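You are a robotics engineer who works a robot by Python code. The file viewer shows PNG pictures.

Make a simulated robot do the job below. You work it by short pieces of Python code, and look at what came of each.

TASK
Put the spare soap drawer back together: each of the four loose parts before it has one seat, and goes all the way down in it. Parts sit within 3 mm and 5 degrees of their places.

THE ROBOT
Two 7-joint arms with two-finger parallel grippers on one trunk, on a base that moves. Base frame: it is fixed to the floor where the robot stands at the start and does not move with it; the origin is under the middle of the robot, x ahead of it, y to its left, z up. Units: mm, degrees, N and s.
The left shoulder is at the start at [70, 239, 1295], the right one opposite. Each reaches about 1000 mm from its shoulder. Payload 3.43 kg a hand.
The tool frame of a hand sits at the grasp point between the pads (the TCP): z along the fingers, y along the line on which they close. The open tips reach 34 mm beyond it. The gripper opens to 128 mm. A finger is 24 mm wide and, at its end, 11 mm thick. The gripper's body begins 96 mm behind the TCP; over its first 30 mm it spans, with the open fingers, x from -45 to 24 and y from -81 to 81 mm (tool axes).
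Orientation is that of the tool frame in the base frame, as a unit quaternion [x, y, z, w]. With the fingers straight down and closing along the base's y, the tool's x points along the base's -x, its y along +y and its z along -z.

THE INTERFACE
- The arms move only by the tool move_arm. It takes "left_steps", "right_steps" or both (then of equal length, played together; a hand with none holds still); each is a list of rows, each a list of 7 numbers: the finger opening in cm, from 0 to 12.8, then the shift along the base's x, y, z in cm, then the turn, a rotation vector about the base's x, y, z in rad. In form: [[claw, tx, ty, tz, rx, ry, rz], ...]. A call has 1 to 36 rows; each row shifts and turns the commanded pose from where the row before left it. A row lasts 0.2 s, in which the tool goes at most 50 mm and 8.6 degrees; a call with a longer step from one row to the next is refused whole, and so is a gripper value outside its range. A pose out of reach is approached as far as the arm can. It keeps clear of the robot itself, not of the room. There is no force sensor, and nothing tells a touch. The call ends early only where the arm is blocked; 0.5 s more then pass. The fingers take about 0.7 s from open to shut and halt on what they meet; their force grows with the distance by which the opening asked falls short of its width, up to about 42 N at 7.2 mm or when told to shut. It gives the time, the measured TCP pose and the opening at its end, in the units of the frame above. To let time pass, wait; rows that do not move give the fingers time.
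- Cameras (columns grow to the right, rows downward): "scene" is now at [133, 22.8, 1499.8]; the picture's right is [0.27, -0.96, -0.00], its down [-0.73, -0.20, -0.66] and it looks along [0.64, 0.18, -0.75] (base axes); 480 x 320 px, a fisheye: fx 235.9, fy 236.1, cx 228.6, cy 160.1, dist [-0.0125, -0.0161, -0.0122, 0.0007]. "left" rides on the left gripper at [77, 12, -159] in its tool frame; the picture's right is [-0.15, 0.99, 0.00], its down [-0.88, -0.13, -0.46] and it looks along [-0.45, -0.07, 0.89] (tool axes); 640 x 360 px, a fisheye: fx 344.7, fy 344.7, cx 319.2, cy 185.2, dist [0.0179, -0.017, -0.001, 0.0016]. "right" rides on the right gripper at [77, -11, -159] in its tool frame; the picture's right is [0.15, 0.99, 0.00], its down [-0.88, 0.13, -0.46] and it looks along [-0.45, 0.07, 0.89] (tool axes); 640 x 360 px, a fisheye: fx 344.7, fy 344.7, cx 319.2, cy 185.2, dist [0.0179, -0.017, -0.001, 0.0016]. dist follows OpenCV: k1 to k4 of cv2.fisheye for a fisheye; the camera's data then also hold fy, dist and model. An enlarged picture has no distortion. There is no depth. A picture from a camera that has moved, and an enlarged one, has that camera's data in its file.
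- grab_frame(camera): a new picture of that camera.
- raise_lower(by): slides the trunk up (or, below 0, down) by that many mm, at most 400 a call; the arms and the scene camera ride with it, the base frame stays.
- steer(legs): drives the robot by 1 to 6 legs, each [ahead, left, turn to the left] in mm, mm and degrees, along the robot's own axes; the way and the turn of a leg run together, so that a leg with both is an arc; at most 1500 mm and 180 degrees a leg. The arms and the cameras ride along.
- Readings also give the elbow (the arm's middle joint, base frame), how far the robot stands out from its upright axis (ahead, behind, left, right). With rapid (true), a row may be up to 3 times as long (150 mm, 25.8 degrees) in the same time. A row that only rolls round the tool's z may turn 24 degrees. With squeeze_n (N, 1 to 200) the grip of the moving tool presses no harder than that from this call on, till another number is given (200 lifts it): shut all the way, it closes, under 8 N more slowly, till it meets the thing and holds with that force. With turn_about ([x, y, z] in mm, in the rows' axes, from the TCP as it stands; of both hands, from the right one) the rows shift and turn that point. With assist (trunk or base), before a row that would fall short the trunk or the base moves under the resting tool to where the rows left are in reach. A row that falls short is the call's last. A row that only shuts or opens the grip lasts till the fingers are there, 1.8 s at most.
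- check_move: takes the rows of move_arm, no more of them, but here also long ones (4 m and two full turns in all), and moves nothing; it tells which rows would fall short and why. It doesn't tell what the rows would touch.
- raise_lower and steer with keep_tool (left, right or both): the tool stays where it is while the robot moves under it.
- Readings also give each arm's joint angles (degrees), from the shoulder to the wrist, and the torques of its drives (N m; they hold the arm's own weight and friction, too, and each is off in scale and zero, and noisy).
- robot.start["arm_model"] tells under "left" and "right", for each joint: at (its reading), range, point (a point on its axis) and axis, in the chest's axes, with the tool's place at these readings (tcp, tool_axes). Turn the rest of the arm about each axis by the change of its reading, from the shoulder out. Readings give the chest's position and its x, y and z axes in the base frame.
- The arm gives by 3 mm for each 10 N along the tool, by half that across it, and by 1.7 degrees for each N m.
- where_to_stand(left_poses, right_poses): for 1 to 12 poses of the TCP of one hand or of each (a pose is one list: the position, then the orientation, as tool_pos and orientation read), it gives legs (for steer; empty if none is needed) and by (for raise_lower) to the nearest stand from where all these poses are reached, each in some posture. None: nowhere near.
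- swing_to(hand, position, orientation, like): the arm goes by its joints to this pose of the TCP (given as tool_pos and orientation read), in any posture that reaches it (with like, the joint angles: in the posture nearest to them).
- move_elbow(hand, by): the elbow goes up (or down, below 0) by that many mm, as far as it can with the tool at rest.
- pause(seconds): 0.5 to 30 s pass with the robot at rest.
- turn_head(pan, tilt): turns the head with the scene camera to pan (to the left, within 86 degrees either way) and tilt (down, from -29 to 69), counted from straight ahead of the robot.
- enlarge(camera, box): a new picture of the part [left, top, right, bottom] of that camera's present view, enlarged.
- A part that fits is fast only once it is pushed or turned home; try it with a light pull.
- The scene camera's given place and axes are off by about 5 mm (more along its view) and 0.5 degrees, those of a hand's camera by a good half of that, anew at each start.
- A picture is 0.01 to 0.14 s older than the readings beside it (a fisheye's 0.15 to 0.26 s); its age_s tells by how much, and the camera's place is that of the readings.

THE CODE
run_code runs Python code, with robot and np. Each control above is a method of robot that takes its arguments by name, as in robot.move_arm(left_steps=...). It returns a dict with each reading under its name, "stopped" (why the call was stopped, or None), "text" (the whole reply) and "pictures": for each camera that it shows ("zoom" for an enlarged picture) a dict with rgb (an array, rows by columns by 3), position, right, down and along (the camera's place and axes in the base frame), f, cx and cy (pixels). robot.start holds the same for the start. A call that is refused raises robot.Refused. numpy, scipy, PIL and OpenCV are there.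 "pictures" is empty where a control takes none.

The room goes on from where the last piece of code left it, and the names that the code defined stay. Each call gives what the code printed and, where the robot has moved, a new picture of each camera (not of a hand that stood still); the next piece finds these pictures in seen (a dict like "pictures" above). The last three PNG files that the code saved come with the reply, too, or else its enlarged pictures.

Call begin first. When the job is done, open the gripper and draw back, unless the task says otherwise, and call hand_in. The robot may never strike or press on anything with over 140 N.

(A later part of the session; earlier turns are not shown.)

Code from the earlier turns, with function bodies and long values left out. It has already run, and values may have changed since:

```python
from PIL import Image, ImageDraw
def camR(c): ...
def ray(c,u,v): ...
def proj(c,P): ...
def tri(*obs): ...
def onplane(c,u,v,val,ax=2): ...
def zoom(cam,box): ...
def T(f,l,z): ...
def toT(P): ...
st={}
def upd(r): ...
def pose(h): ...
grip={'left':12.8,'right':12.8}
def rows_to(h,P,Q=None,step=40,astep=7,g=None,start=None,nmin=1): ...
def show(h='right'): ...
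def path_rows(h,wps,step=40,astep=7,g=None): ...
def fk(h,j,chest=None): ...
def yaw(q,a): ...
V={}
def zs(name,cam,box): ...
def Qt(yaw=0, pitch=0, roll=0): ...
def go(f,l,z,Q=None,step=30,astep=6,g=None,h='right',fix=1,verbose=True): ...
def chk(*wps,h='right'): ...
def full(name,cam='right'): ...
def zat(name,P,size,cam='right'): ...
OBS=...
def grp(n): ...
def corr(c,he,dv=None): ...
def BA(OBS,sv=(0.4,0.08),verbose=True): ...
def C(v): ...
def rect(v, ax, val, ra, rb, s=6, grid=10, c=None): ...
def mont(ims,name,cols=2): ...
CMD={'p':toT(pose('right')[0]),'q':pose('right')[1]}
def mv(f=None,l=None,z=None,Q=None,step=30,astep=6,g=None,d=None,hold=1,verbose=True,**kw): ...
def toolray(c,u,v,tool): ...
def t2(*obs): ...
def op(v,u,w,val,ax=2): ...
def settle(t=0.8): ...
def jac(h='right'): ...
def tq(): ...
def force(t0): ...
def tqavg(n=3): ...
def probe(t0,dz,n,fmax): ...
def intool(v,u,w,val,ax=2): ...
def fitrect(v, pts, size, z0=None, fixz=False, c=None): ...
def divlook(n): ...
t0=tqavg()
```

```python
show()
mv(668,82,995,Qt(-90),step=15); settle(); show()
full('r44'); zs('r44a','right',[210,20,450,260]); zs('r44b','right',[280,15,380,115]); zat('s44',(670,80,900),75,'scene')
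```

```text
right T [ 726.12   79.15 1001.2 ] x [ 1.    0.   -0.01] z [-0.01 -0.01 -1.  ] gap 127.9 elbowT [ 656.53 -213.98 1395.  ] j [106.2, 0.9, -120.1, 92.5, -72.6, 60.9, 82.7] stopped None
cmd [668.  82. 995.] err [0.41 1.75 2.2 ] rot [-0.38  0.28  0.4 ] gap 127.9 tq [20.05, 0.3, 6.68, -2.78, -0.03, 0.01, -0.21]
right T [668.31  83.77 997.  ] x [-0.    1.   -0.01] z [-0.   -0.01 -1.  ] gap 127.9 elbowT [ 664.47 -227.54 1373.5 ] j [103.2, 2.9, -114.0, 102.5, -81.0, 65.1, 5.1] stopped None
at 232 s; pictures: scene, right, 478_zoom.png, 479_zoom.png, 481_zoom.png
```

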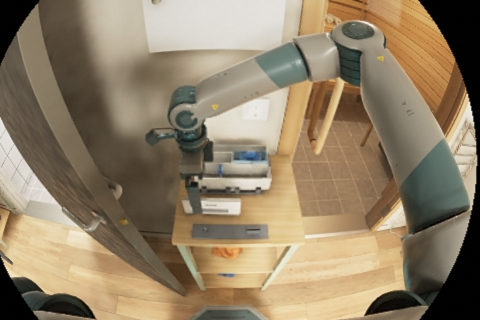

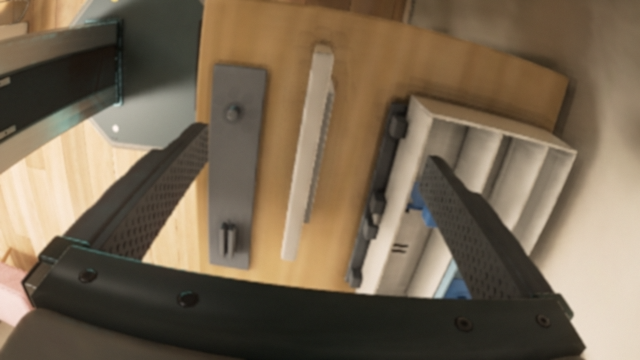

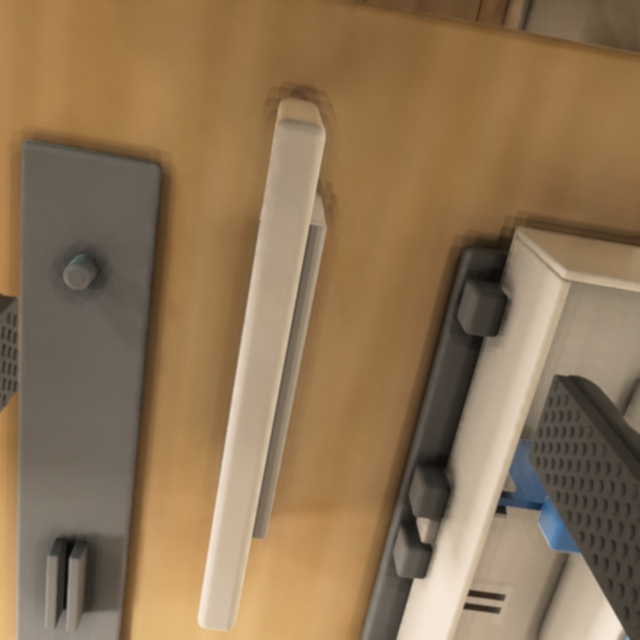

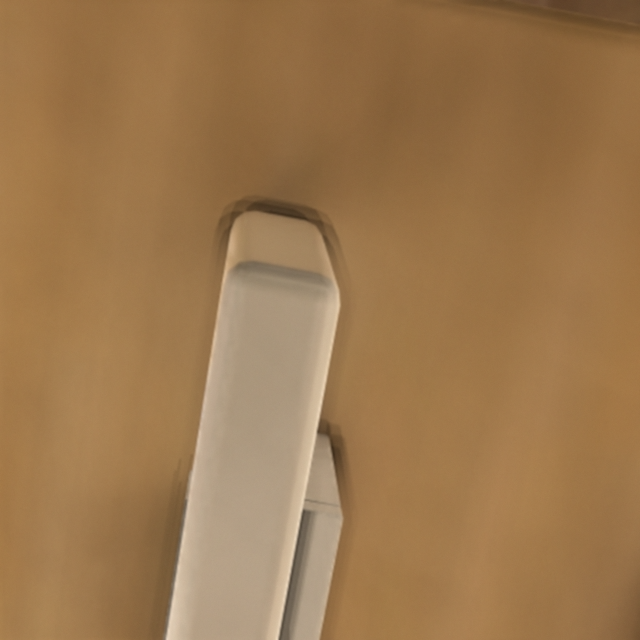

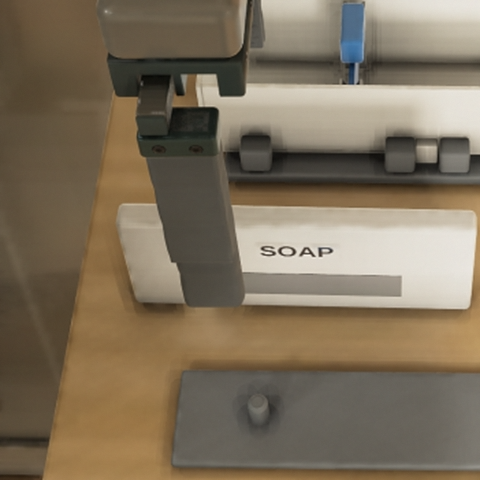

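```python
PO={'bar_tl':dict(r42b=(249,239),r43b=(411,440),r44b=(342,517)),
'bar_tr':dict(r43c=(594,486),r44a=(266,539)),
'rail_bl':dict(r42b=(359,231),r43b=(451,278),r44b=(329,434)),
'rail_br':dict(r42c=(358,487),r43c=(516,305)),
'lip_bl':dict(r42b=(357,320),r43b=(536,291)),
'lip_br':dict(r42c=(358,419),r43c=(435,294)),
'seam_bl':dict(r42b=(359,267),r43b=(486,283)),
'seam_br':dict(r42c=(358,464),r43c=(483,301)),
'under_l':dict(r42b=(262,240),r43b=(415,419)),
'root_l':dict(r42b=(205,232),r43b=(407,474)),
'p_bl':dict(r42a=(318,42),r43a=(149,360),r44a=(326,127)),
'p_fl':dict(r42a=(272,38),r43a=(146,382),r44a=(276,121)),
'p_br':dict(r42a=(330,577),r43a=(618,432),r44a=(233,631)),
'p_fr':dict(r43a=(608,450),r44a=(198,627)),
'stand':dict(r42a=(177,240),r43a=(317,457),r44a=(77,276)),
'mat_fl':dict(r42a=(255,131),r44a=(160,165)),
'mat_nl':dict(r42a=(121,109),r44a=(23,142),r43a=(231,466)),
'C':dict(r43a=(257,139),r44a=(567,277)),
'II':dict(r42a=(616,573),r44a=(484,602))}
OB2=dict(OBS); 
for n,o in PO.items(): OB2[n]={**OBS.get(n,{}),**o}
OB2['bar_tl']['r3c']=(382,88); OB2['bar_tr']['r3c']=(410,504)
he2,hs2,dv2,PT2=BA(OB2,sv=(0.9,0.15))
for n in PO: print(n,PT2[n],t2(*[(v,*p) for v,p in PO[n].items()]))
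```

```text
he [ 0.49 -0.29  1.07 -0.1  -0.02 -0.08] sd [0.62 1.32 2.31 0.13 0.11 0.16] hs [-3.49  0.38 -9.03  0.28  0.52  0.39]
r1 [ 1.19  0.13 -0.27 -0.08  0.17  0.05]
r10 [ 0.39 -0.73 -0.4   0.01  0.01 -0.02]
r11 [ 0.59  0.13  0.57 -0.03  0.02 -0.01]
r2 [ 0.46 -0.83 -0.58  0.18  0.16  0.07]
r3 [-3.16  0.43 -0.72 -0.01 -0.12 -0.2 ]
r4 [ 0.7   0.87  0.34 -0.03 -0.01  0.03]
r42 [ 0.32  0.39 -0.48 -0.02  0.05  0.08]
r43 [ 0.08 -0.25  1.25  0.01  0.   -0.03]
r44 [-0.27 -1.46  0.47  0.09 -0.   -0.11]
r5 [-0.37  0.7  -0.52 -0.1  -0.11  0.14]
r6 [-0.29 -0.35  0.08  0.03 -0.04 -0.02]
r7 [-0.51  0.52  0.57 -0.04 -0.06  0.09]
r8 [-0.99 -0.27 -0.15  0.06 -0.07 -0.06]
r9 [ 0.23  0.28  0.17 -0.07  0.02 -0.06]
rms 1.0288289143991627
big ('cup_fl', 'r10a', array([-0.53, -5.54]))
big ('A', 'r11a', array([ 3.71, -0.07]))
big ('p_br', 'r42a', array([-3.46,  0.11]))
big ('p_bl', 'r43a', array([-2.24, -4.42]))
big ('p_fl', 'r43a', array([2.83, 1.3 ]))
big ('p_br', 'r43a', array([-0.23, -3.38]))
big ('cup_fl', 'r4c', array([-0.33, -4.09]))
big ('cupb_nl', 'r4c', array([-5.09, -1.09]))
big ('cup_nl', 's11', array([1.08, 3.33]))
big ('cup_fl', 's11', array([ 1.29, -2.76]))
big ('cup_nl', 's7', array([1.47, 4.36]))
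bar_tl [674.6  110.53 909.56] (array([675.23, 110.52, 912.35]), [0.87, 0.43, 0.85])
bar_tr [672.29  -1.5  910.33] (array([672.85,  -1.53, 912.62]), [0.48, 0.48])
rail_bl [674.52 110.71 853.37] (array([675.16, 110.62, 856.67]), [0.76, 0.65, 0.78])
rail_br [671.89  -2.56 852.09] (array([670.  ,  -3.94, 848.1 ]), [0.37, 0.37])
lip_bl [674.48  97.26 853.77] (array([673.14,  97.43, 851.11]), [0.21, 0.21])
lip_br [672.49  10.89 854.08] (array([670.69,   9.74, 850.3 ]), [0.06, 0.06])
seam_bl [674.47 105.24 853.2 ] (array([673.19, 105.51, 850.66]), [0.12, 0.12])
seam_br [673.05   3.54 855.63] (array([671.22,   2.25, 851.8 ]), [0.02, 0.02])
under_l [674.48 110.51 903.4 ] (array([673.45, 110.86, 901.87]), [0.17, 0.17])
root_l [668.1  110.58 907.32] (array([667.11, 110.94, 906.04]), [0.11, 0.11])
p_bl [668.65 139.72 929.1 ] (array([669.29, 139.27, 932.68]), [0.87, 0.68, 0.21])
p_fl [655.79 139.23 926.11] (array([656.75, 139.25, 928.96]), [0.38, 1.27, 1.13])
p_br [665.15 -27.77 930.97] (array([665.6 , -26.92, 933.51]), [1.6, 0.78, 0.84])
p_fr [652.84 -29.73 927.49] (array([653.39, -29.68, 929.83]), [1.23, 1.23])
stand [593.33  72.45 871.99] (array([594.46,  72.75, 875.03]), [0.58, 0.43, 0.69])
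mat_fl [617.28 111.9  855.66] (array([618.63, 111.96, 860.62]), [0.84, 0.84])
mat_nl [569.51 111.98 855.16] (array([571.05, 112.05, 858.71]), [0.49, 0.8, 0.39])
C [745.06 110.11 921.62] (array([745.89, 109.65, 923.84]), [1.01, 1.01])
II [775.14 -49.01 866.08] (array([773.13, -45.34, 873.45]), [0.82, 0.82])
at 232 s; pictures: none, as the robot has not moved
```

```python
mv(700,-60,1000,Qt(-45),step=20); 
r=upd(robot.move_elbow(hand='right',by=-90)); show()
mv(770,-124,985,Qt(0),step=20); mv(820,-124,972,step=15); settle(); show()
full('r45'); zat('r45a',(815,-130,905),200); zat('r45b',(770,-134,905),70); zat('r45c',(862,-134,905),70)
```

```text
cmd [ 700.  -60. 1000.] err [-1.32  1.14  1.3 ] rot [-0.1   0.05  0.02] gap 127.9 tq [20.94, -1.91, 6.07, -2.72, 0.02, 0.01, -0.11]
right T [ 699.93  -59.74 1000.8 ] x [-0.71  0.71 -0.  ] z [ 0. -0. -1.] gap 127.9 elbowT [ 645.66 -389.19 1287.7 ] j [88.5, 25.7, -97.9, 111.3, -94.7, 82.6, -48.7] stopped None
cmd [ 770. -124.  985.] err [-1.17 -0.73  2.4 ] rot [-0.23  0.02  0.42] gap 127.9 tq [21.85, -1.44, 7.12, -0.93, -0.07, -0.05, -0.12]
cmd [ 820. -124.  972.] err [0.96 1.49 1.8 ] rot [-0.1   0.13  0.42] gap 127.8 tq [21.8, -1.15, 6.8, -1.33, -0.22, -0.26, -0.04]
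right T [ 820.84 -122.59  973.6 ] x [-1.   -0.01 -0.  ] z [ 0. -0. -1.] gap 127.9 elbowT [ 638.55 -400.45 1271.  ] j [86.6, 27.3, -98.3, 89.2, -93.0, 80.1, -117.6] stopped None
at 240 s; pictures: scene, right, 490_zoom.png, 492_zoom.png, 494_zoom.png
```

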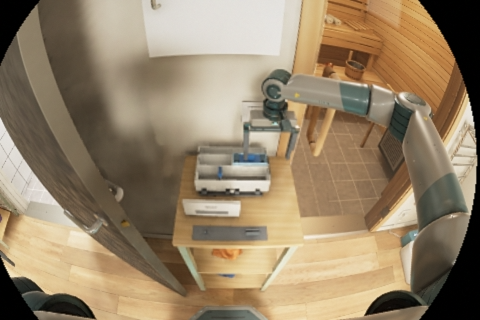

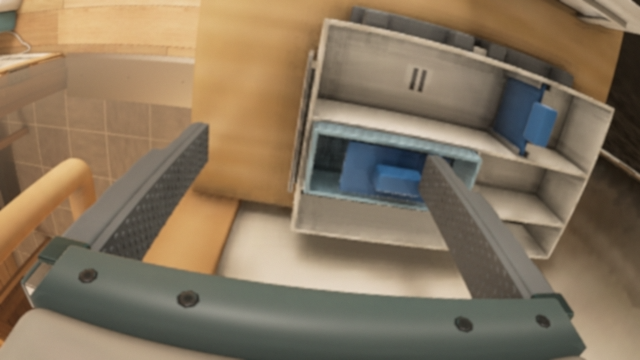

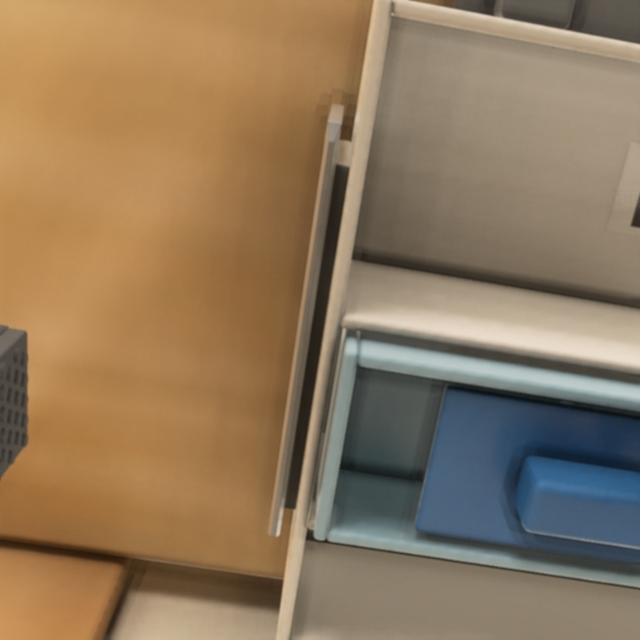

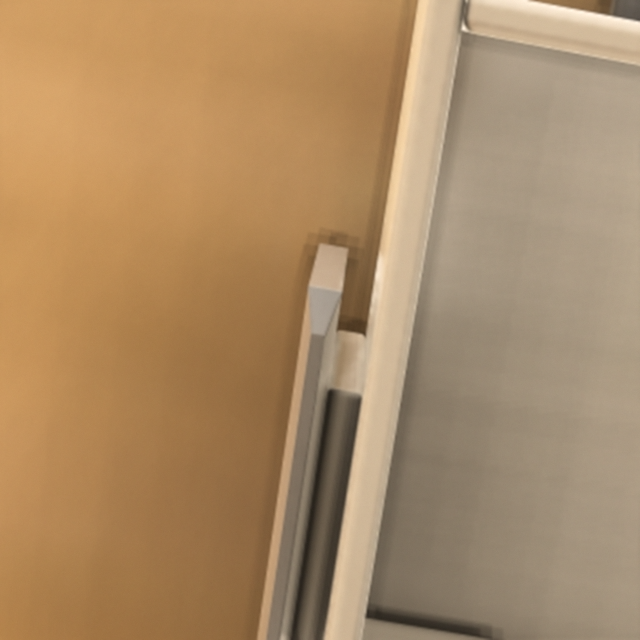

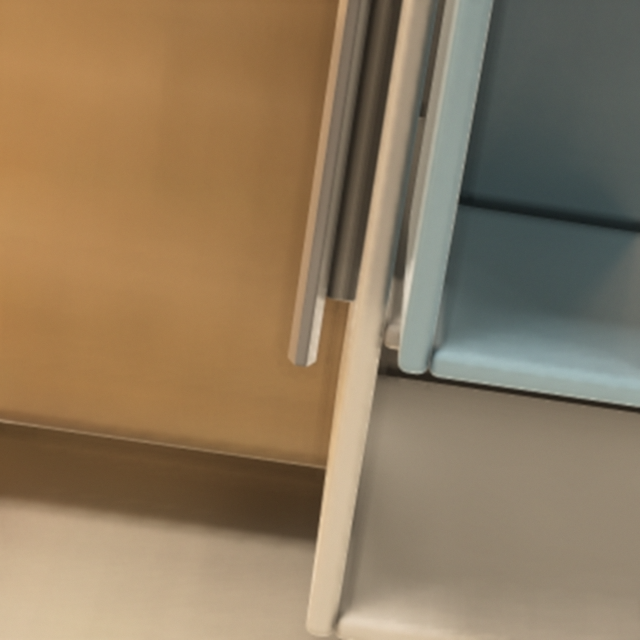

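```python
mv(790,-170,975,Qt(30),step=15); mv(795,-190,965,Qt(48,-15),step=15); settle(); show()
full('r46'); zat('r46a',(815,-134,893),200)
mont([rect('r45a',2,914.5,(-115,-150),(900,735),s=6,grid=5),rect('r45b',2,914.5,(-122,-146),(790,738),s=18,grid=2),rect('r45c',2,914.5,(-122,-146),(896,844),s=18,grid=2)],'a1.png',3)
mont([rect('r46a',1,-137,(735,900),(930,850),s=7,grid=5)],'a2.png',1)
Image.fromarray(V['r46a']['rgb']).save('a3.png')
```

```text
cmd [ 790. -170.  975.] err [-1.17  0.68  2.2 ] rot [ 0.05 -0.34  0.25] gap 127.9 tq [21.66, -0.89, 7.32, -0.85, 0.01, 0.0, -0.2]
cmd [ 795. -190.  965.] err [0.04 0.02 2.8 ] rot [ 0.06 -0.36  0.09] gap 127.9 tq [19.55, -1.26, 7.31, -0.4, -0.05, -0.24, -0.1]
right T [ 795.1  -190.19  967.9 ] x [-0.64 -0.72 -0.26] z [ 0.18  0.2  -0.96] gap 127.9 elbowT [ 570.56 -516.27 1266.9 ] j [85.5, 44.6, -99.7, 105.7, -101.1, 63.8, -164.2] stopped None
at 243 s; pictures: scene, right, a1.png, a2.png, a3.png
```

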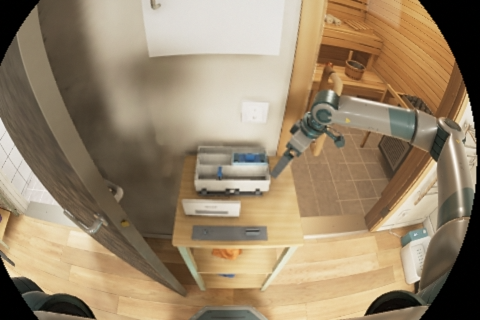

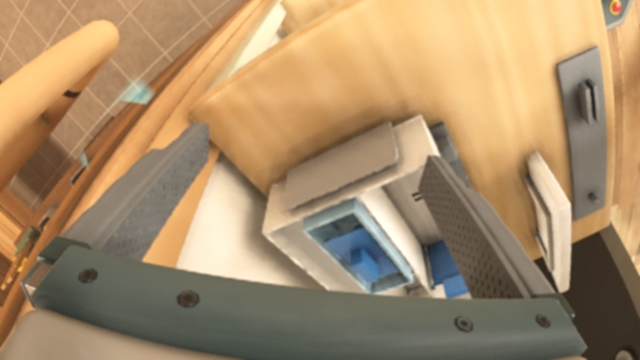

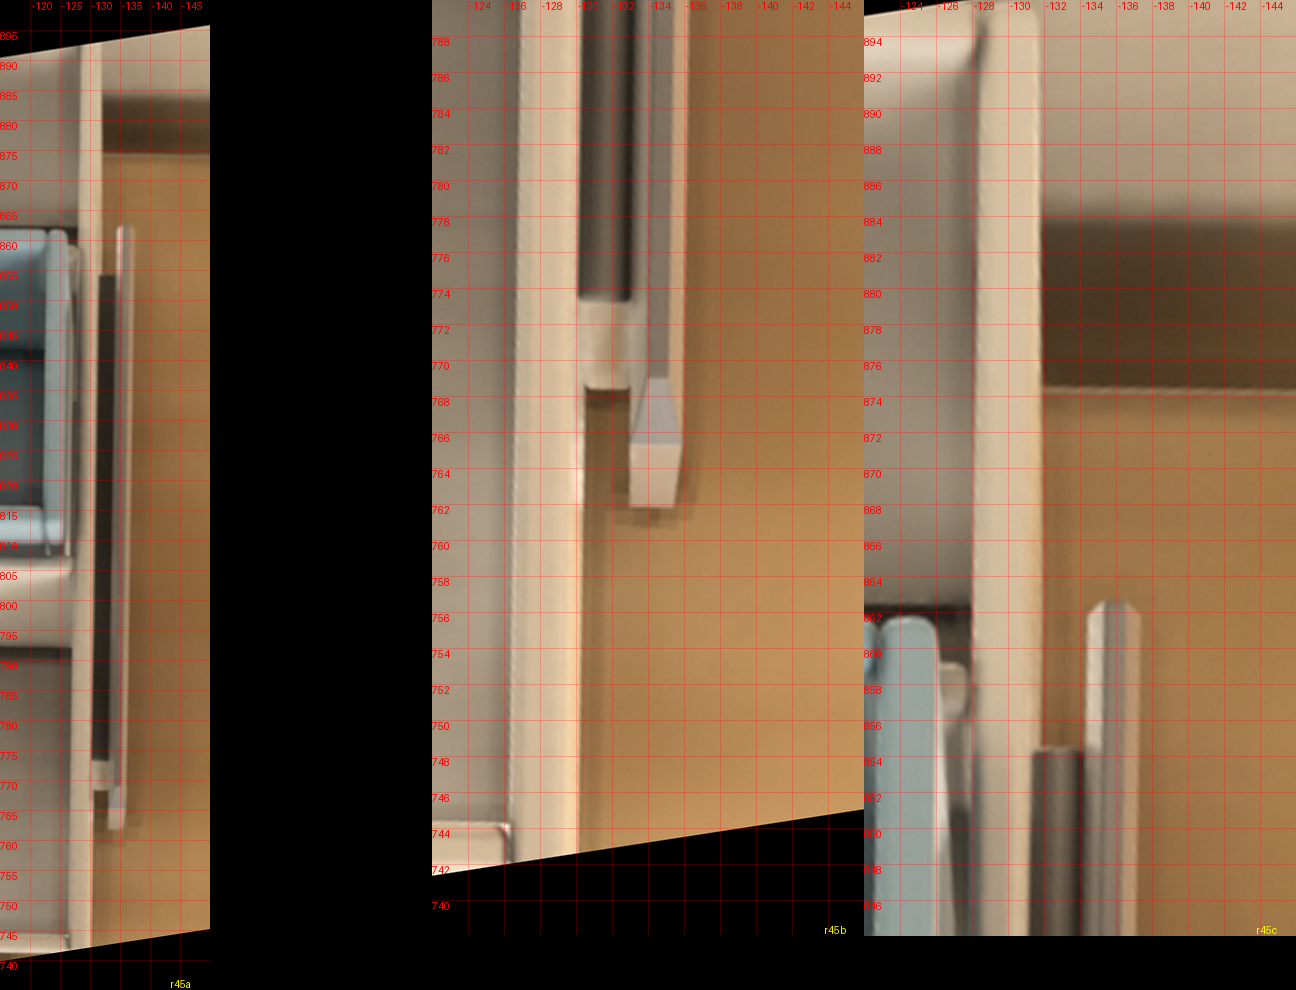

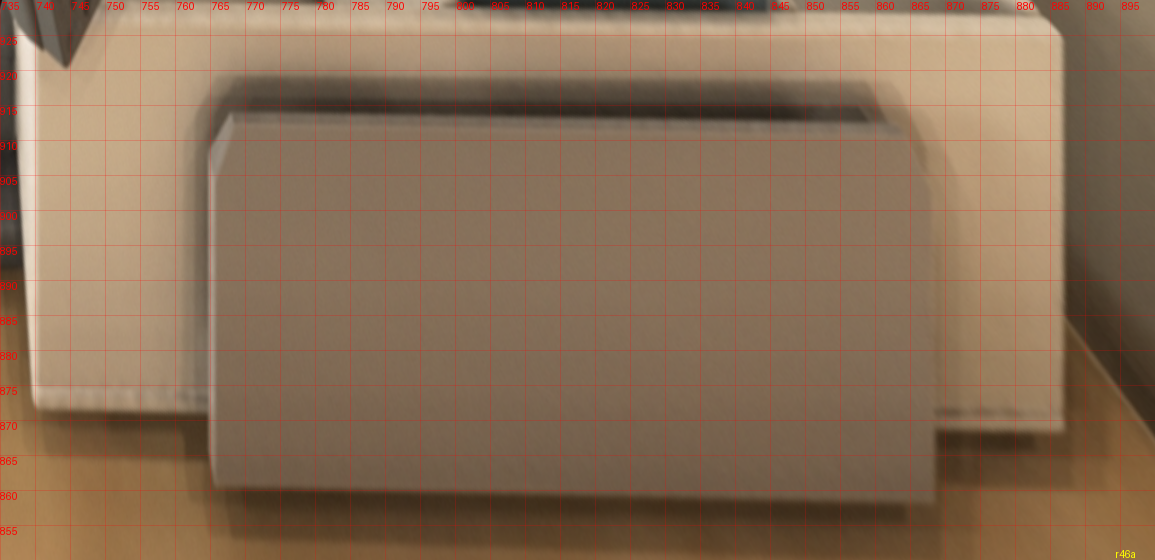

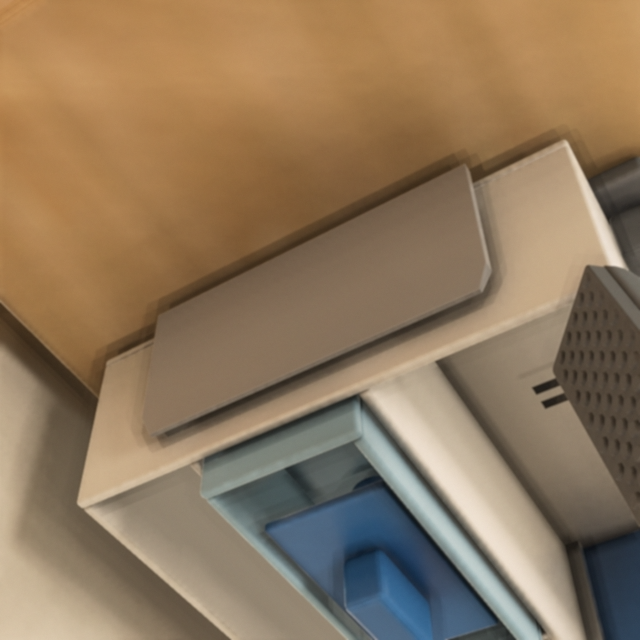

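```python
mv(760,-160,1000,Qt(0),step=15); mv(690,-40,1005,Qt(-50),step=20); mv(661.5,78.3,1005,Qt(-91.2),step=20,g=4.5,hold=8); mv(z=972,step=10); settle(1.5); show()
full('r47'); zs('r47a','right',[190,10,470,290]); zat('s47',(670,60,900),85,'scene')
mont([rect('r47a',2,931,(150,-40),(685,640),s=7,grid=5)],'a1.png',1); Image.fromarray(V['r47a']['rgb']).save('a2.png'); Image.fromarray(V['s47']['rgb']).save('a3.png')
```

```text
cmd [ 760. -160. 1000.] err [ 0.83 -0.65  0.9 ] rot [ 0.2  -0.25  0.07] gap 127.9 tq [20.11, -1.76, 7.15, -1.18, -0.03, -0.17, -0.23]
cmd [ 690.  -40. 1005.] err [ 0.87 -0.93  2.8 ] rot [-0.06 -0.1  -0.02] gap 127.9 tq [20.79, -1.71, 6.72, -1.29, -0.01, -0.05, -0.14]
cmd [ 661.5   78.3 1005. ] err [0.21 0.95 3.9 ] rot [-0.3   0.2  -0.03] gap 59.7 tq [20.45, -2.05, 7.54, -0.97, -0.01, -0.01, -0.2]
cmd [661.5  78.3 972. ] err [-0.49 -0.43  1.6 ] rot [-0.5  -0.1  -0.03] gap 44.8 tq [20.55, -2.44, 7.3, -0.25, -0.07, -0.09, -0.09]
right T [660.99  78.28 974.1 ] x [ 0.02  1.   -0.01] z [ 0.   -0.01 -1.  ] gap 44.8 elbowT [ 670.59 -258.61 1249.8 ] j [84.2, 7.4, -96.3, 103.5, -97.5, 84.9, 8.3] stopped None
at 255 s; pictures: scene, right, a1.png, a2.png, a3.png
```

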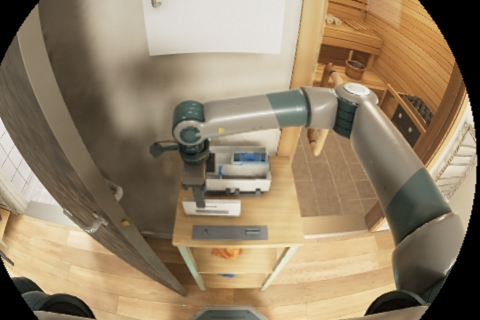

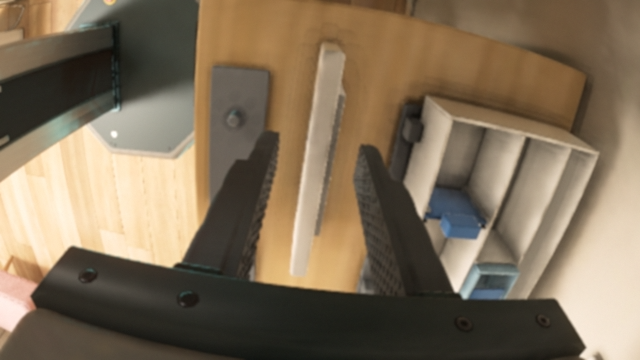

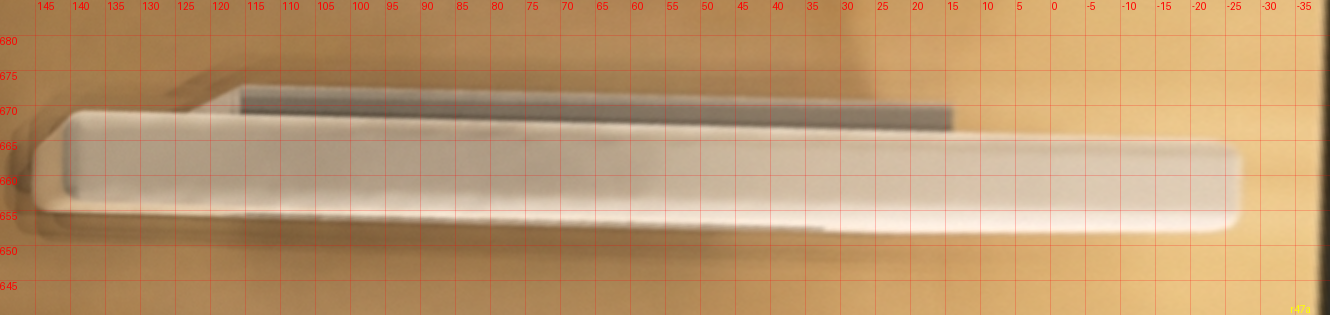

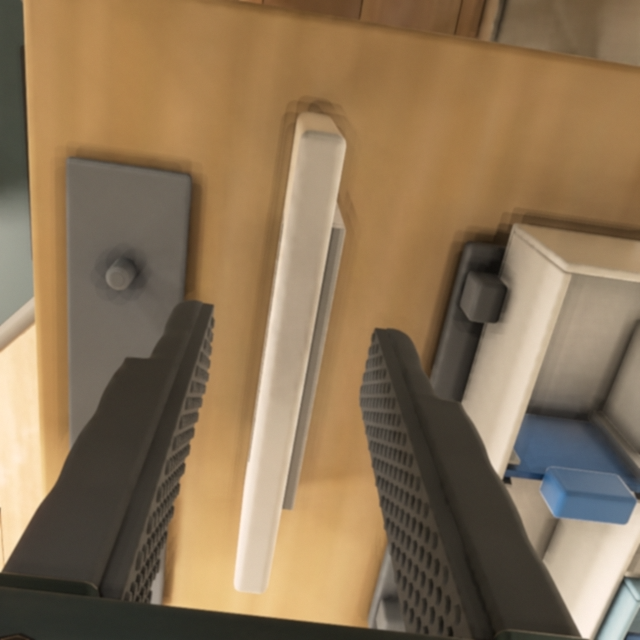

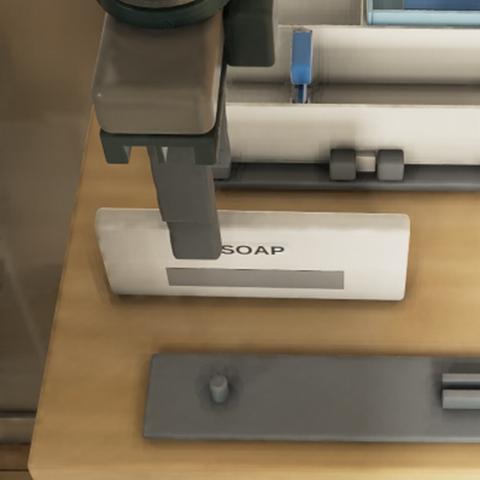

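```python
mv(661.2,80.5,None,Qt(-91.3)); mv(z=947,step=6); t0=tqavg()
r=upd(robot.move_arm(right_steps=[[0,0,0,0,0,0,0]]*2,squeeze_n=35)); grip['right']=0; settle(); print(st['right_finger_gap'],force(t0))
full('r48'); zs('r48a','right',[190,10,470,290])
mv(d=(0,0,10),step=3); print(force(t0)); mv(z=1000,step=10); settle()
full('r49'); zs('r49a','right',[190,10,470,290]); zat('s49',(665,60,945),85,'scene')
```

```text
cmd [661.2  80.5 972. ] err [-0.14  0.02  3.2 ] rot [-0.5  -0.1   0.07] gap 44.8 tq [20.43, -2.63, 7.36, -0.82, -0.04, -0.06, -0.15]
cmd [661.2  80.5 947. ] err [ 0.1  -1.26  2.1 ] rot [-0.57 -0.01  0.07] gap 44.8 tq [20.24, -2.3, 7.09, -0.36, -0.12, -0.16, -0.14]
12.3 [ 0.22 -0.1  -0.22]
cmd [661.2  80.5 957. ] err [ 0.45 -0.11  2.9 ] rot [-0.23  0.11  0.07] gap 12.3 tq [21.04, -1.69, 7.52, 0.08, 0.04, -0.03, -0.15]
[ 0.37  0.47 -1.48]
cmd [ 661.2   80.5 1000. ] err [0.74 0.75 2.4 ] rot [-0.23  0.11  0.23] gap 12.3 tq [21.06, -1.7, 7.42, -0.89, 0.04, -0.05, -0.23]
at 264 s; pictures: scene, right, 521_zoom.png, 526_zoom.png, 528_zoom.png
```

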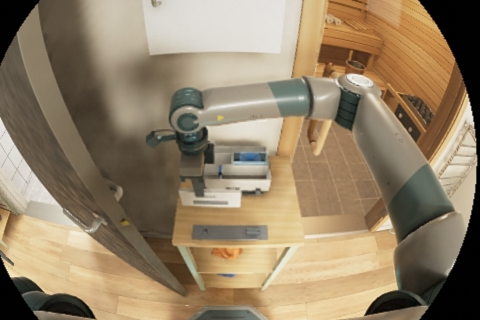

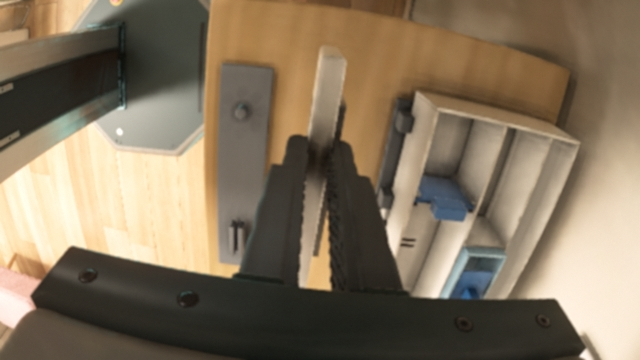

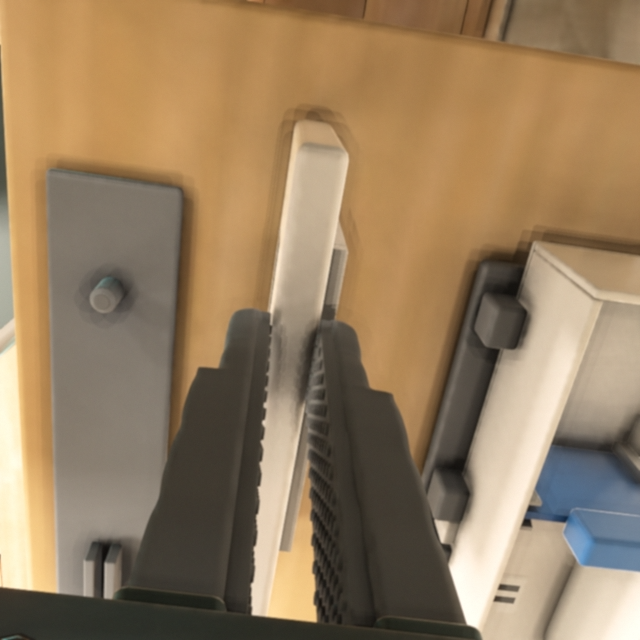

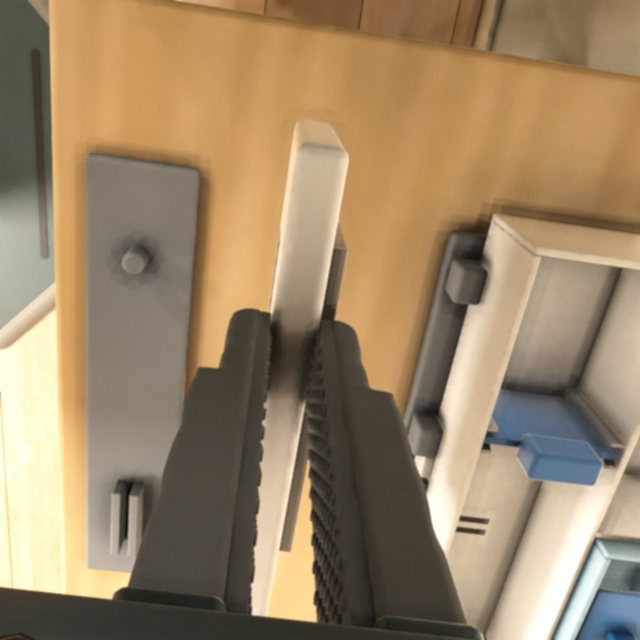

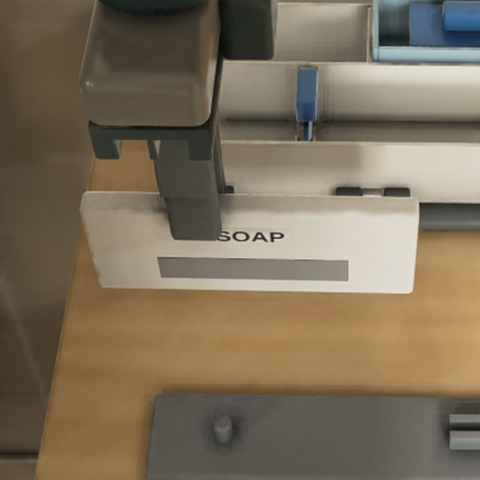

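```python
mv(z=1012,step=10); mv(625,-60,1012,step=15); mv(615,-160,1012,Qt(-0.85),step=12,astep=5); settle(); show()
full('r50'); zs('r50a','right',[190,10,470,290]); zs('r50b','right',[285,30,385,130]); zat('s50',(640,-160,950),60,'scene')
print('bar near',intool('r49a',346,250,37),'bar far',intool('r49a',290,551,37),'top end',intool('r49a',323,148,20), intool('r49a',349,156,20),intool('r49a',298,150,20))
for ff in (895,905,915): print('trim',op('r45a',122,566,ff,0),op('r45a',100,638,ff,0),op('s19',437,200,ff,0),op('r46',213,150,ff,0))
```

```text
cmd [ 661.2   80.5 1012. ] err [0.28 0.03 2.9 ] rot [-0.23  0.11  0.07] gap 12.3 tq [21.45, -1.78, 7.64, -1.52, 0.02, -0.06, -0.23]
cmd [ 625.  -60. 1012.] err [0.03 0.56 1.6 ] rot [-0.32  0.04  0.07] gap 12.3 tq [19.01, -1.23, 6.55, -0.68, -0.08, -0.07, -0.15]
cmd [ 615. -160. 1012.] err [ 0.69 -0.22  3.7 ] rot [-0.11  0.01  0.  ] gap 12.3 tq [17.32, -1.13, 6.37, -0.11, -0.11, 0.0, -0.1]
right T [ 615.26 -160.33 1015.6 ] x [-1.    0.01  0.  ] z [-0. -0. -1.] gap 12.3 elbowT [ 588.04 -494.35 1293.  ] j [90.7, 41.6, -98.9, 131.7, -95.4, 83.4, -88.3] stopped None
bar near [30.9   9.81 37.  ] bar far [-80.52   9.91  37.  ] top end [59.01 -2.41 20.  ] [58.13  4.29 20.  ] [57.64 -8.44 20.  ]
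trim [ 895.   -177.9   885.25] [ 895.   -175.89  920.96] [ 895.   -175.61  893.7 ] [ 895.   -202.2   880.46]
trim [ 905.   -180.88  869.1 ] [ 905.   -178.74  907.16] [ 905.   -178.69  883.36] [ 905.   -197.45  867.65]
trim [ 915.   -183.86  852.95] [ 915.   -181.59  893.36] [ 915.   -181.77  873.02] [ 915.   -192.7   854.85]
at 272 s; pictures: scene, right, 535_zoom.png, 536_zoom.png, 538_zoom.png
```

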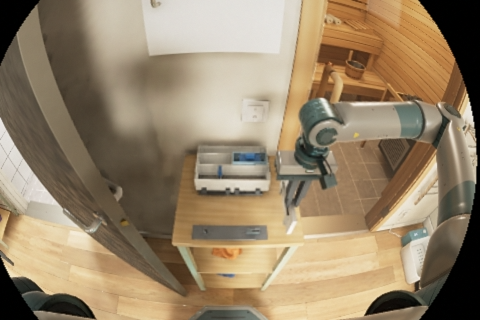

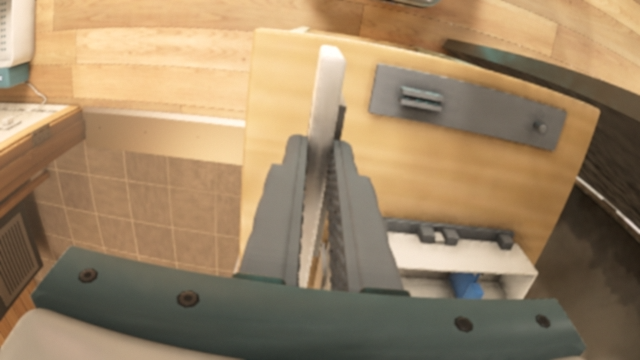

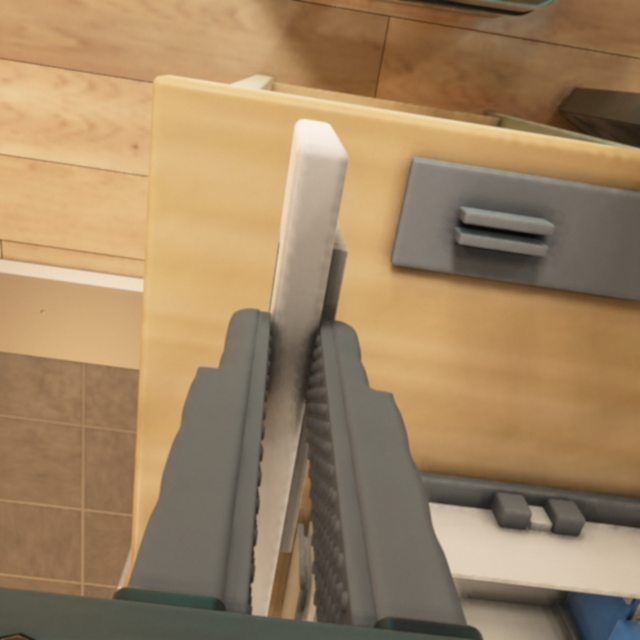

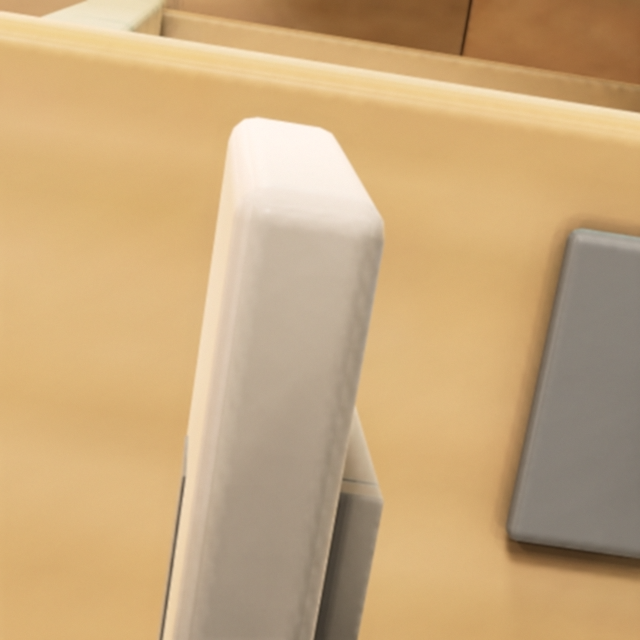

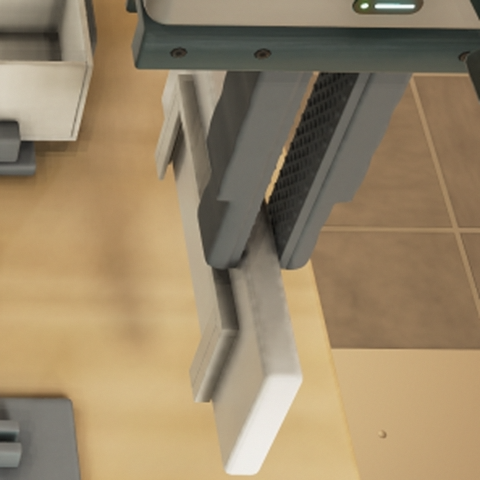

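```python
for v in ('r37a','r47a','r49a','r50a','r50b','r45a'):
    p,q=V[v]['tool']; print(v,q.inv().apply(V[v]['position']-p),np.round(q.inv().apply(V[v]['right']),4).tolist(),np.round(q.inv().apply(V[v]['along']),4).tolist())
print('bar near',intool('r50b',383,501,37),'bar under',intool('r50b',378,484,43),'top end',intool('r50b',384,228,21), intool('r50b',237,213,21),'bottom end',intool('r50b',336,138,90),intool('r50b',229,135,90))
print('bar far',intool('r50a',290,552,37),'fingers',intool('r50a',271,314,31),intool('r50a',322,321,31))
```

```text
r37a [  78.07  -11.61 -157.07] [0.1455, 0.9893, -0.0015] [-0.4514, 0.0677, 0.8897]
r47a [  78.67  -10.97 -158.11] [0.1443, 0.9896, 0.0002] [-0.4498, 0.0653, 0.8908]
r49a [  77.27  -13.12 -158.89] [0.1472, 0.9891, 0.0009] [-0.4535, 0.0666, 0.8888]
r50a [  78.13  -12.1  -156.46] [0.1438, 0.9896, 0.0001] [-0.4517, 0.0656, 0.8898]
r50b [  78.13  -12.1  -156.46] [0.1438, 0.9896, 0.0001] [-0.4517, 0.0656, 0.8898]
r45a [  77.53  -10.32 -158.42] [0.1446, 0.9895, -0.0016] [-0.4506, 0.0673, 0.8903]
bar near [32.43 11.04 37.  ] bar under [32.63 10.93 43.  ] top end [59.2   5.02 21.  ] [58.58 -7.51 21.  ] bottom end [60.57  4.19 90.  ] [59.09 -8.12 90.  ]
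bar far [-77.5   10.25  37.  ] fingers [12.71 -8.31 31.  ] [12.73  6.65 31.  ]
at 272 s; pictures: none, as the robot has not moved
```

```python
mv(740,-156,1011,step=15); mv(785,-153,1010,step=8); mv(792.5,-150,1010,step=3); settle(); show()
def panlook(n):
    full('r%d'%n); zs('r%da'%n,'right',[190,10,470,290]); zs('r%db'%n,'right',[285,30,385,130]); zat('s%d'%n,(790,-135,925),40,'scene')
panlook(51)
```

```text
cmd [ 740. -156. 1011.] err [-0.45  0.11  1.8 ] rot [-0.25 -0.2   0.  ] gap 12.3 tq [20.1, -1.1, 7.34, -0.75, -0.17, -0.15, -0.21]
cmd [ 785. -153. 1010.] err [-1.07 -0.54  2.4 ] rot [-0.27 -0.32 -0.11] gap 12.3 tq [21.69, -1.12, 7.41, -1.45, -0.11, -0.17, -0.24]
cmd [ 792.5 -150.  1010. ] err [ 0.12 -0.7   3.7 ] rot [-0.14 -0.21  0.11] gap 12.3 tq [22.03, -1.14, 7.83, -1.71, -0.07, -0.12, -0.21]
right T [ 792.8  -150.84 1013.8 ] x [-1.    0.02 -0.  ] z [ 0. -0. -1.] gap 12.3 elbowT [ 619.9  -438.28 1289.7 ] j [89.9, 33.1, -96.9, 98.1, -91.5, 83.1, -113.6] stopped None
at 278 s; pictures: scene, right, 545_zoom.png, 546_zoom.png, 548_zoom.png
```

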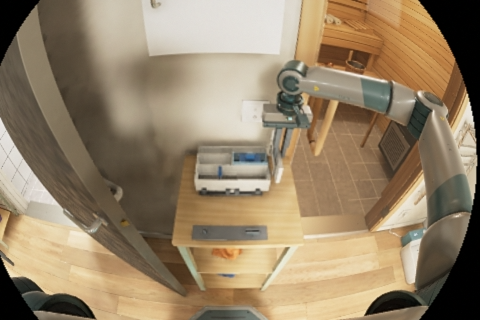

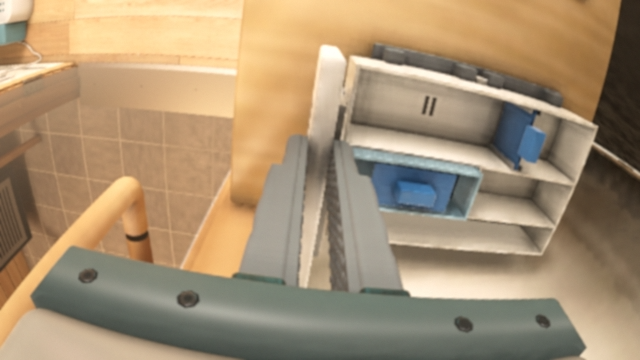

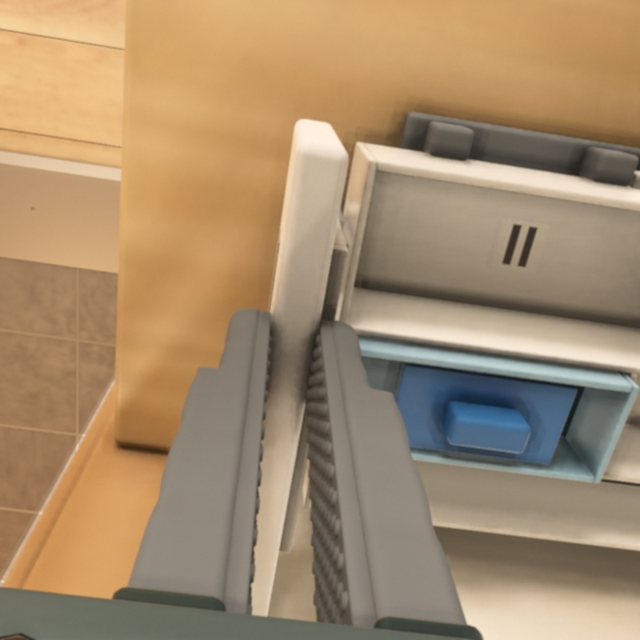

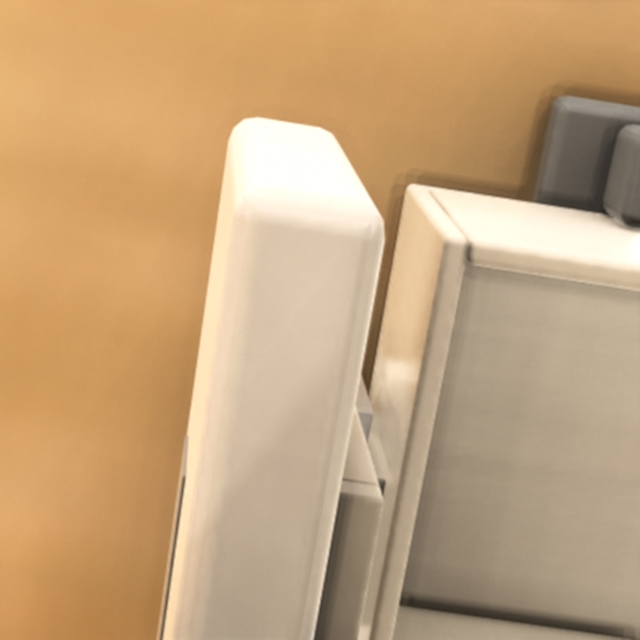

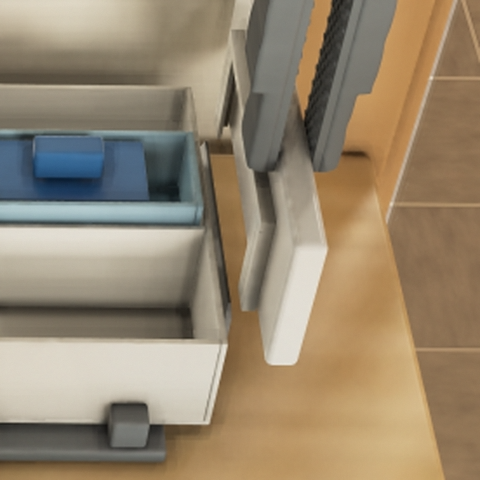

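```python
print('A',t2(('r51b',446,243),('s51',228,343)), op('r51b',446,243,921))
print('A bottom',t2(('r51b',407,185),('s51',210,424)))
print('bar near top',t2(('r51b',383,501),('s51',256,222)))
print('panel bottom back',t2(('r51b',334,133),('s51',266,364)))
print('panel top back',t2(('r51b',382,225),('s51',298,249)))
zb=1010+2.3-93
print('zb',zb,'rail near',op('s51',240,310,zb),'rail far',op('s51',220,138,zb),'A',op('s51',228,343,920.3),'B',op('s51',191,88,920.3),'tongue n',op('s51',229,304,913.5),'tongue f',op('s51',204,143,913.5))
print('hand: bar near',op('r51b',383,501,zb+56),'bar far',op('r51a',290,552,zb+56))
mont([rect('s51',2,918,(-115,-165),(900,720),s=6,grid=5),rect('r51a',2,920.5,(-115,-165),(900,720),s=6,grid=5),rect('r51a',2,zb+56,(-115,-165),(900,720),s=6,grid=5)],'a1.png',3)
```

```text
A (array([ 741.04, -129.22,  921.17]), [0.54, 0.54]) [ 740.79 -129.67  921.  ]
A bottom (array([ 740.55, -129.37,  863.72]), [0.61, 0.61])
bar near top (array([ 760.68, -136.38,  973.46]), [1.57, 1.57])
panel bottom back (array([ 730.97, -144.02,  920.17]), [0.97, 0.97])
panel top back (array([ 731.78, -144.04,  992.55]), [0.1, 0.1])
zb 919.3 rail near [ 760.02 -136.36  919.3 ] rail far [ 859.41 -140.    919.3 ] A [ 742.02 -128.97  920.3 ] B [ 890.68 -130.09  920.3 ] tongue n [ 767.8  -133.53  913.5 ] tongue f [ 861.76 -133.72  913.5 ]
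hand: bar near [ 759.35 -137.93  975.3 ] bar far [ 870.75 -140.09  975.3 ]
at 278 s; pictures: a1.png
```

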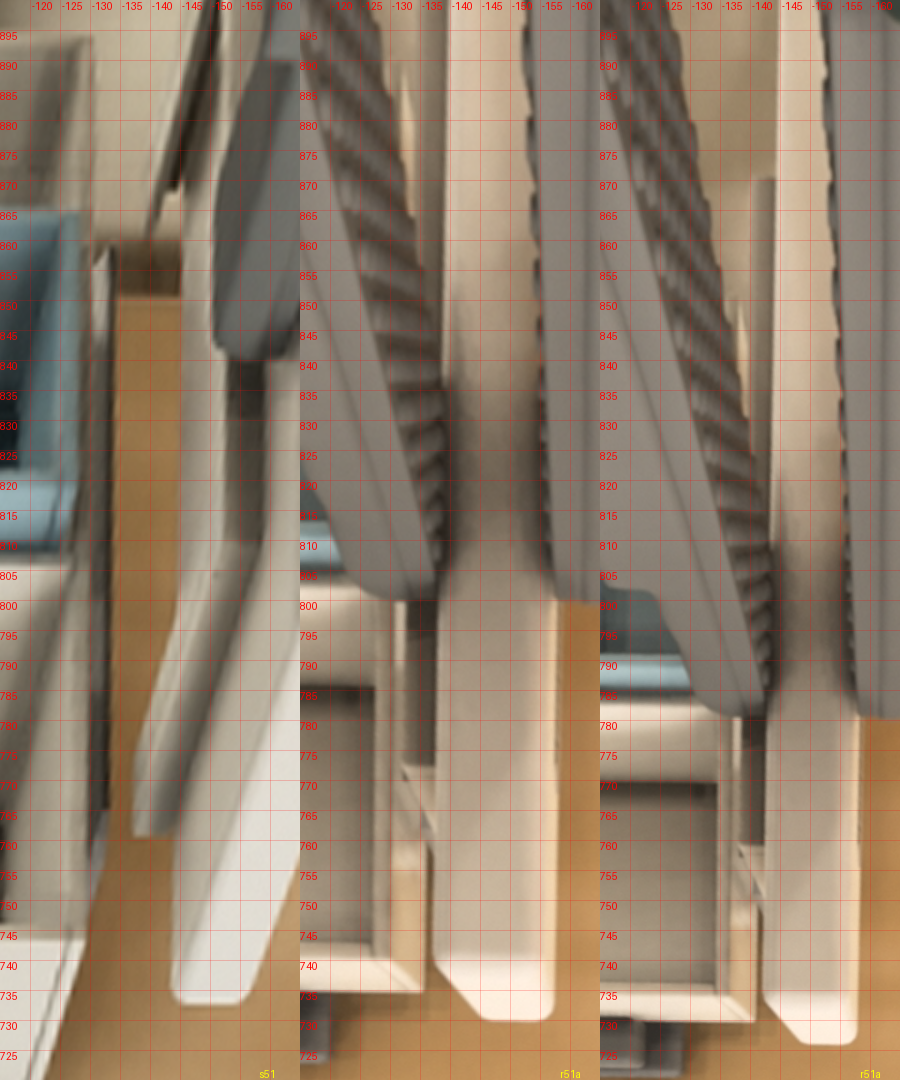

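```python
mv(d=(0,5.5,-1.5),Q=Qt(-0.4),step=2); t0=tqavg(4)
for i in range(9):
    mv(d=(0,0.7,0),hold=2,verbose=False); a=[]
    for k in range(2): settle(0.5); a.append(force(t0))
    Fv=np.mean(a,0); print(CMD['p'],toT(pose('right')[0]),Fv)
    if Fv[1]<-1.5 or Fv[2]>2: break
panlook(52)
mont([rect('s52',2,918,(-115,-165),(900,720),s=6,grid=5),rect('r52a',2,920.5,(-115,-165),(900,720),s=6,grid=5)],'a1.png',2)
Image.fromarray(V['r52b']['rgb']).save('a2.png'); Image.fromarray(V['s52']['rgb']).resize((960,960),Image.LANCZOS).save('a3.png')
```

```text
cmd [ 792.5 -144.5 1008.5] err [ 0.41 -0.53  2.5 ] rot [-0.23  0.02  0.01] gap 12.3 tq [21.49, -2.03, 7.57, -1.92, -0.02, -0.03, -0.15]
[ 792.5 -143.8 1008.5] [ 792.84 -144.91 1010.9 ] [ 0.07 -0.04  0.06]
[ 792.5 -143.1 1008.5] [ 792.33 -144.91 1011.2 ] [ 0.07  0.04 -0.34]
[ 792.5 -142.4 1008.5] [ 792.23 -143.45 1011.6 ] [ 0.05 -0.12 -0.13]
[ 792.5 -141.7 1008.5] [ 793.29 -143.27 1012.4 ] [ 0.19 -1.38  0.05]
[ 792.5 -141.  1008.5] [ 793.35 -142.98 1012.4 ] [-0.13 -2.4   0.33]
at 290 s; pictures: scene, right, a1.png, a2.png, a3.png
```

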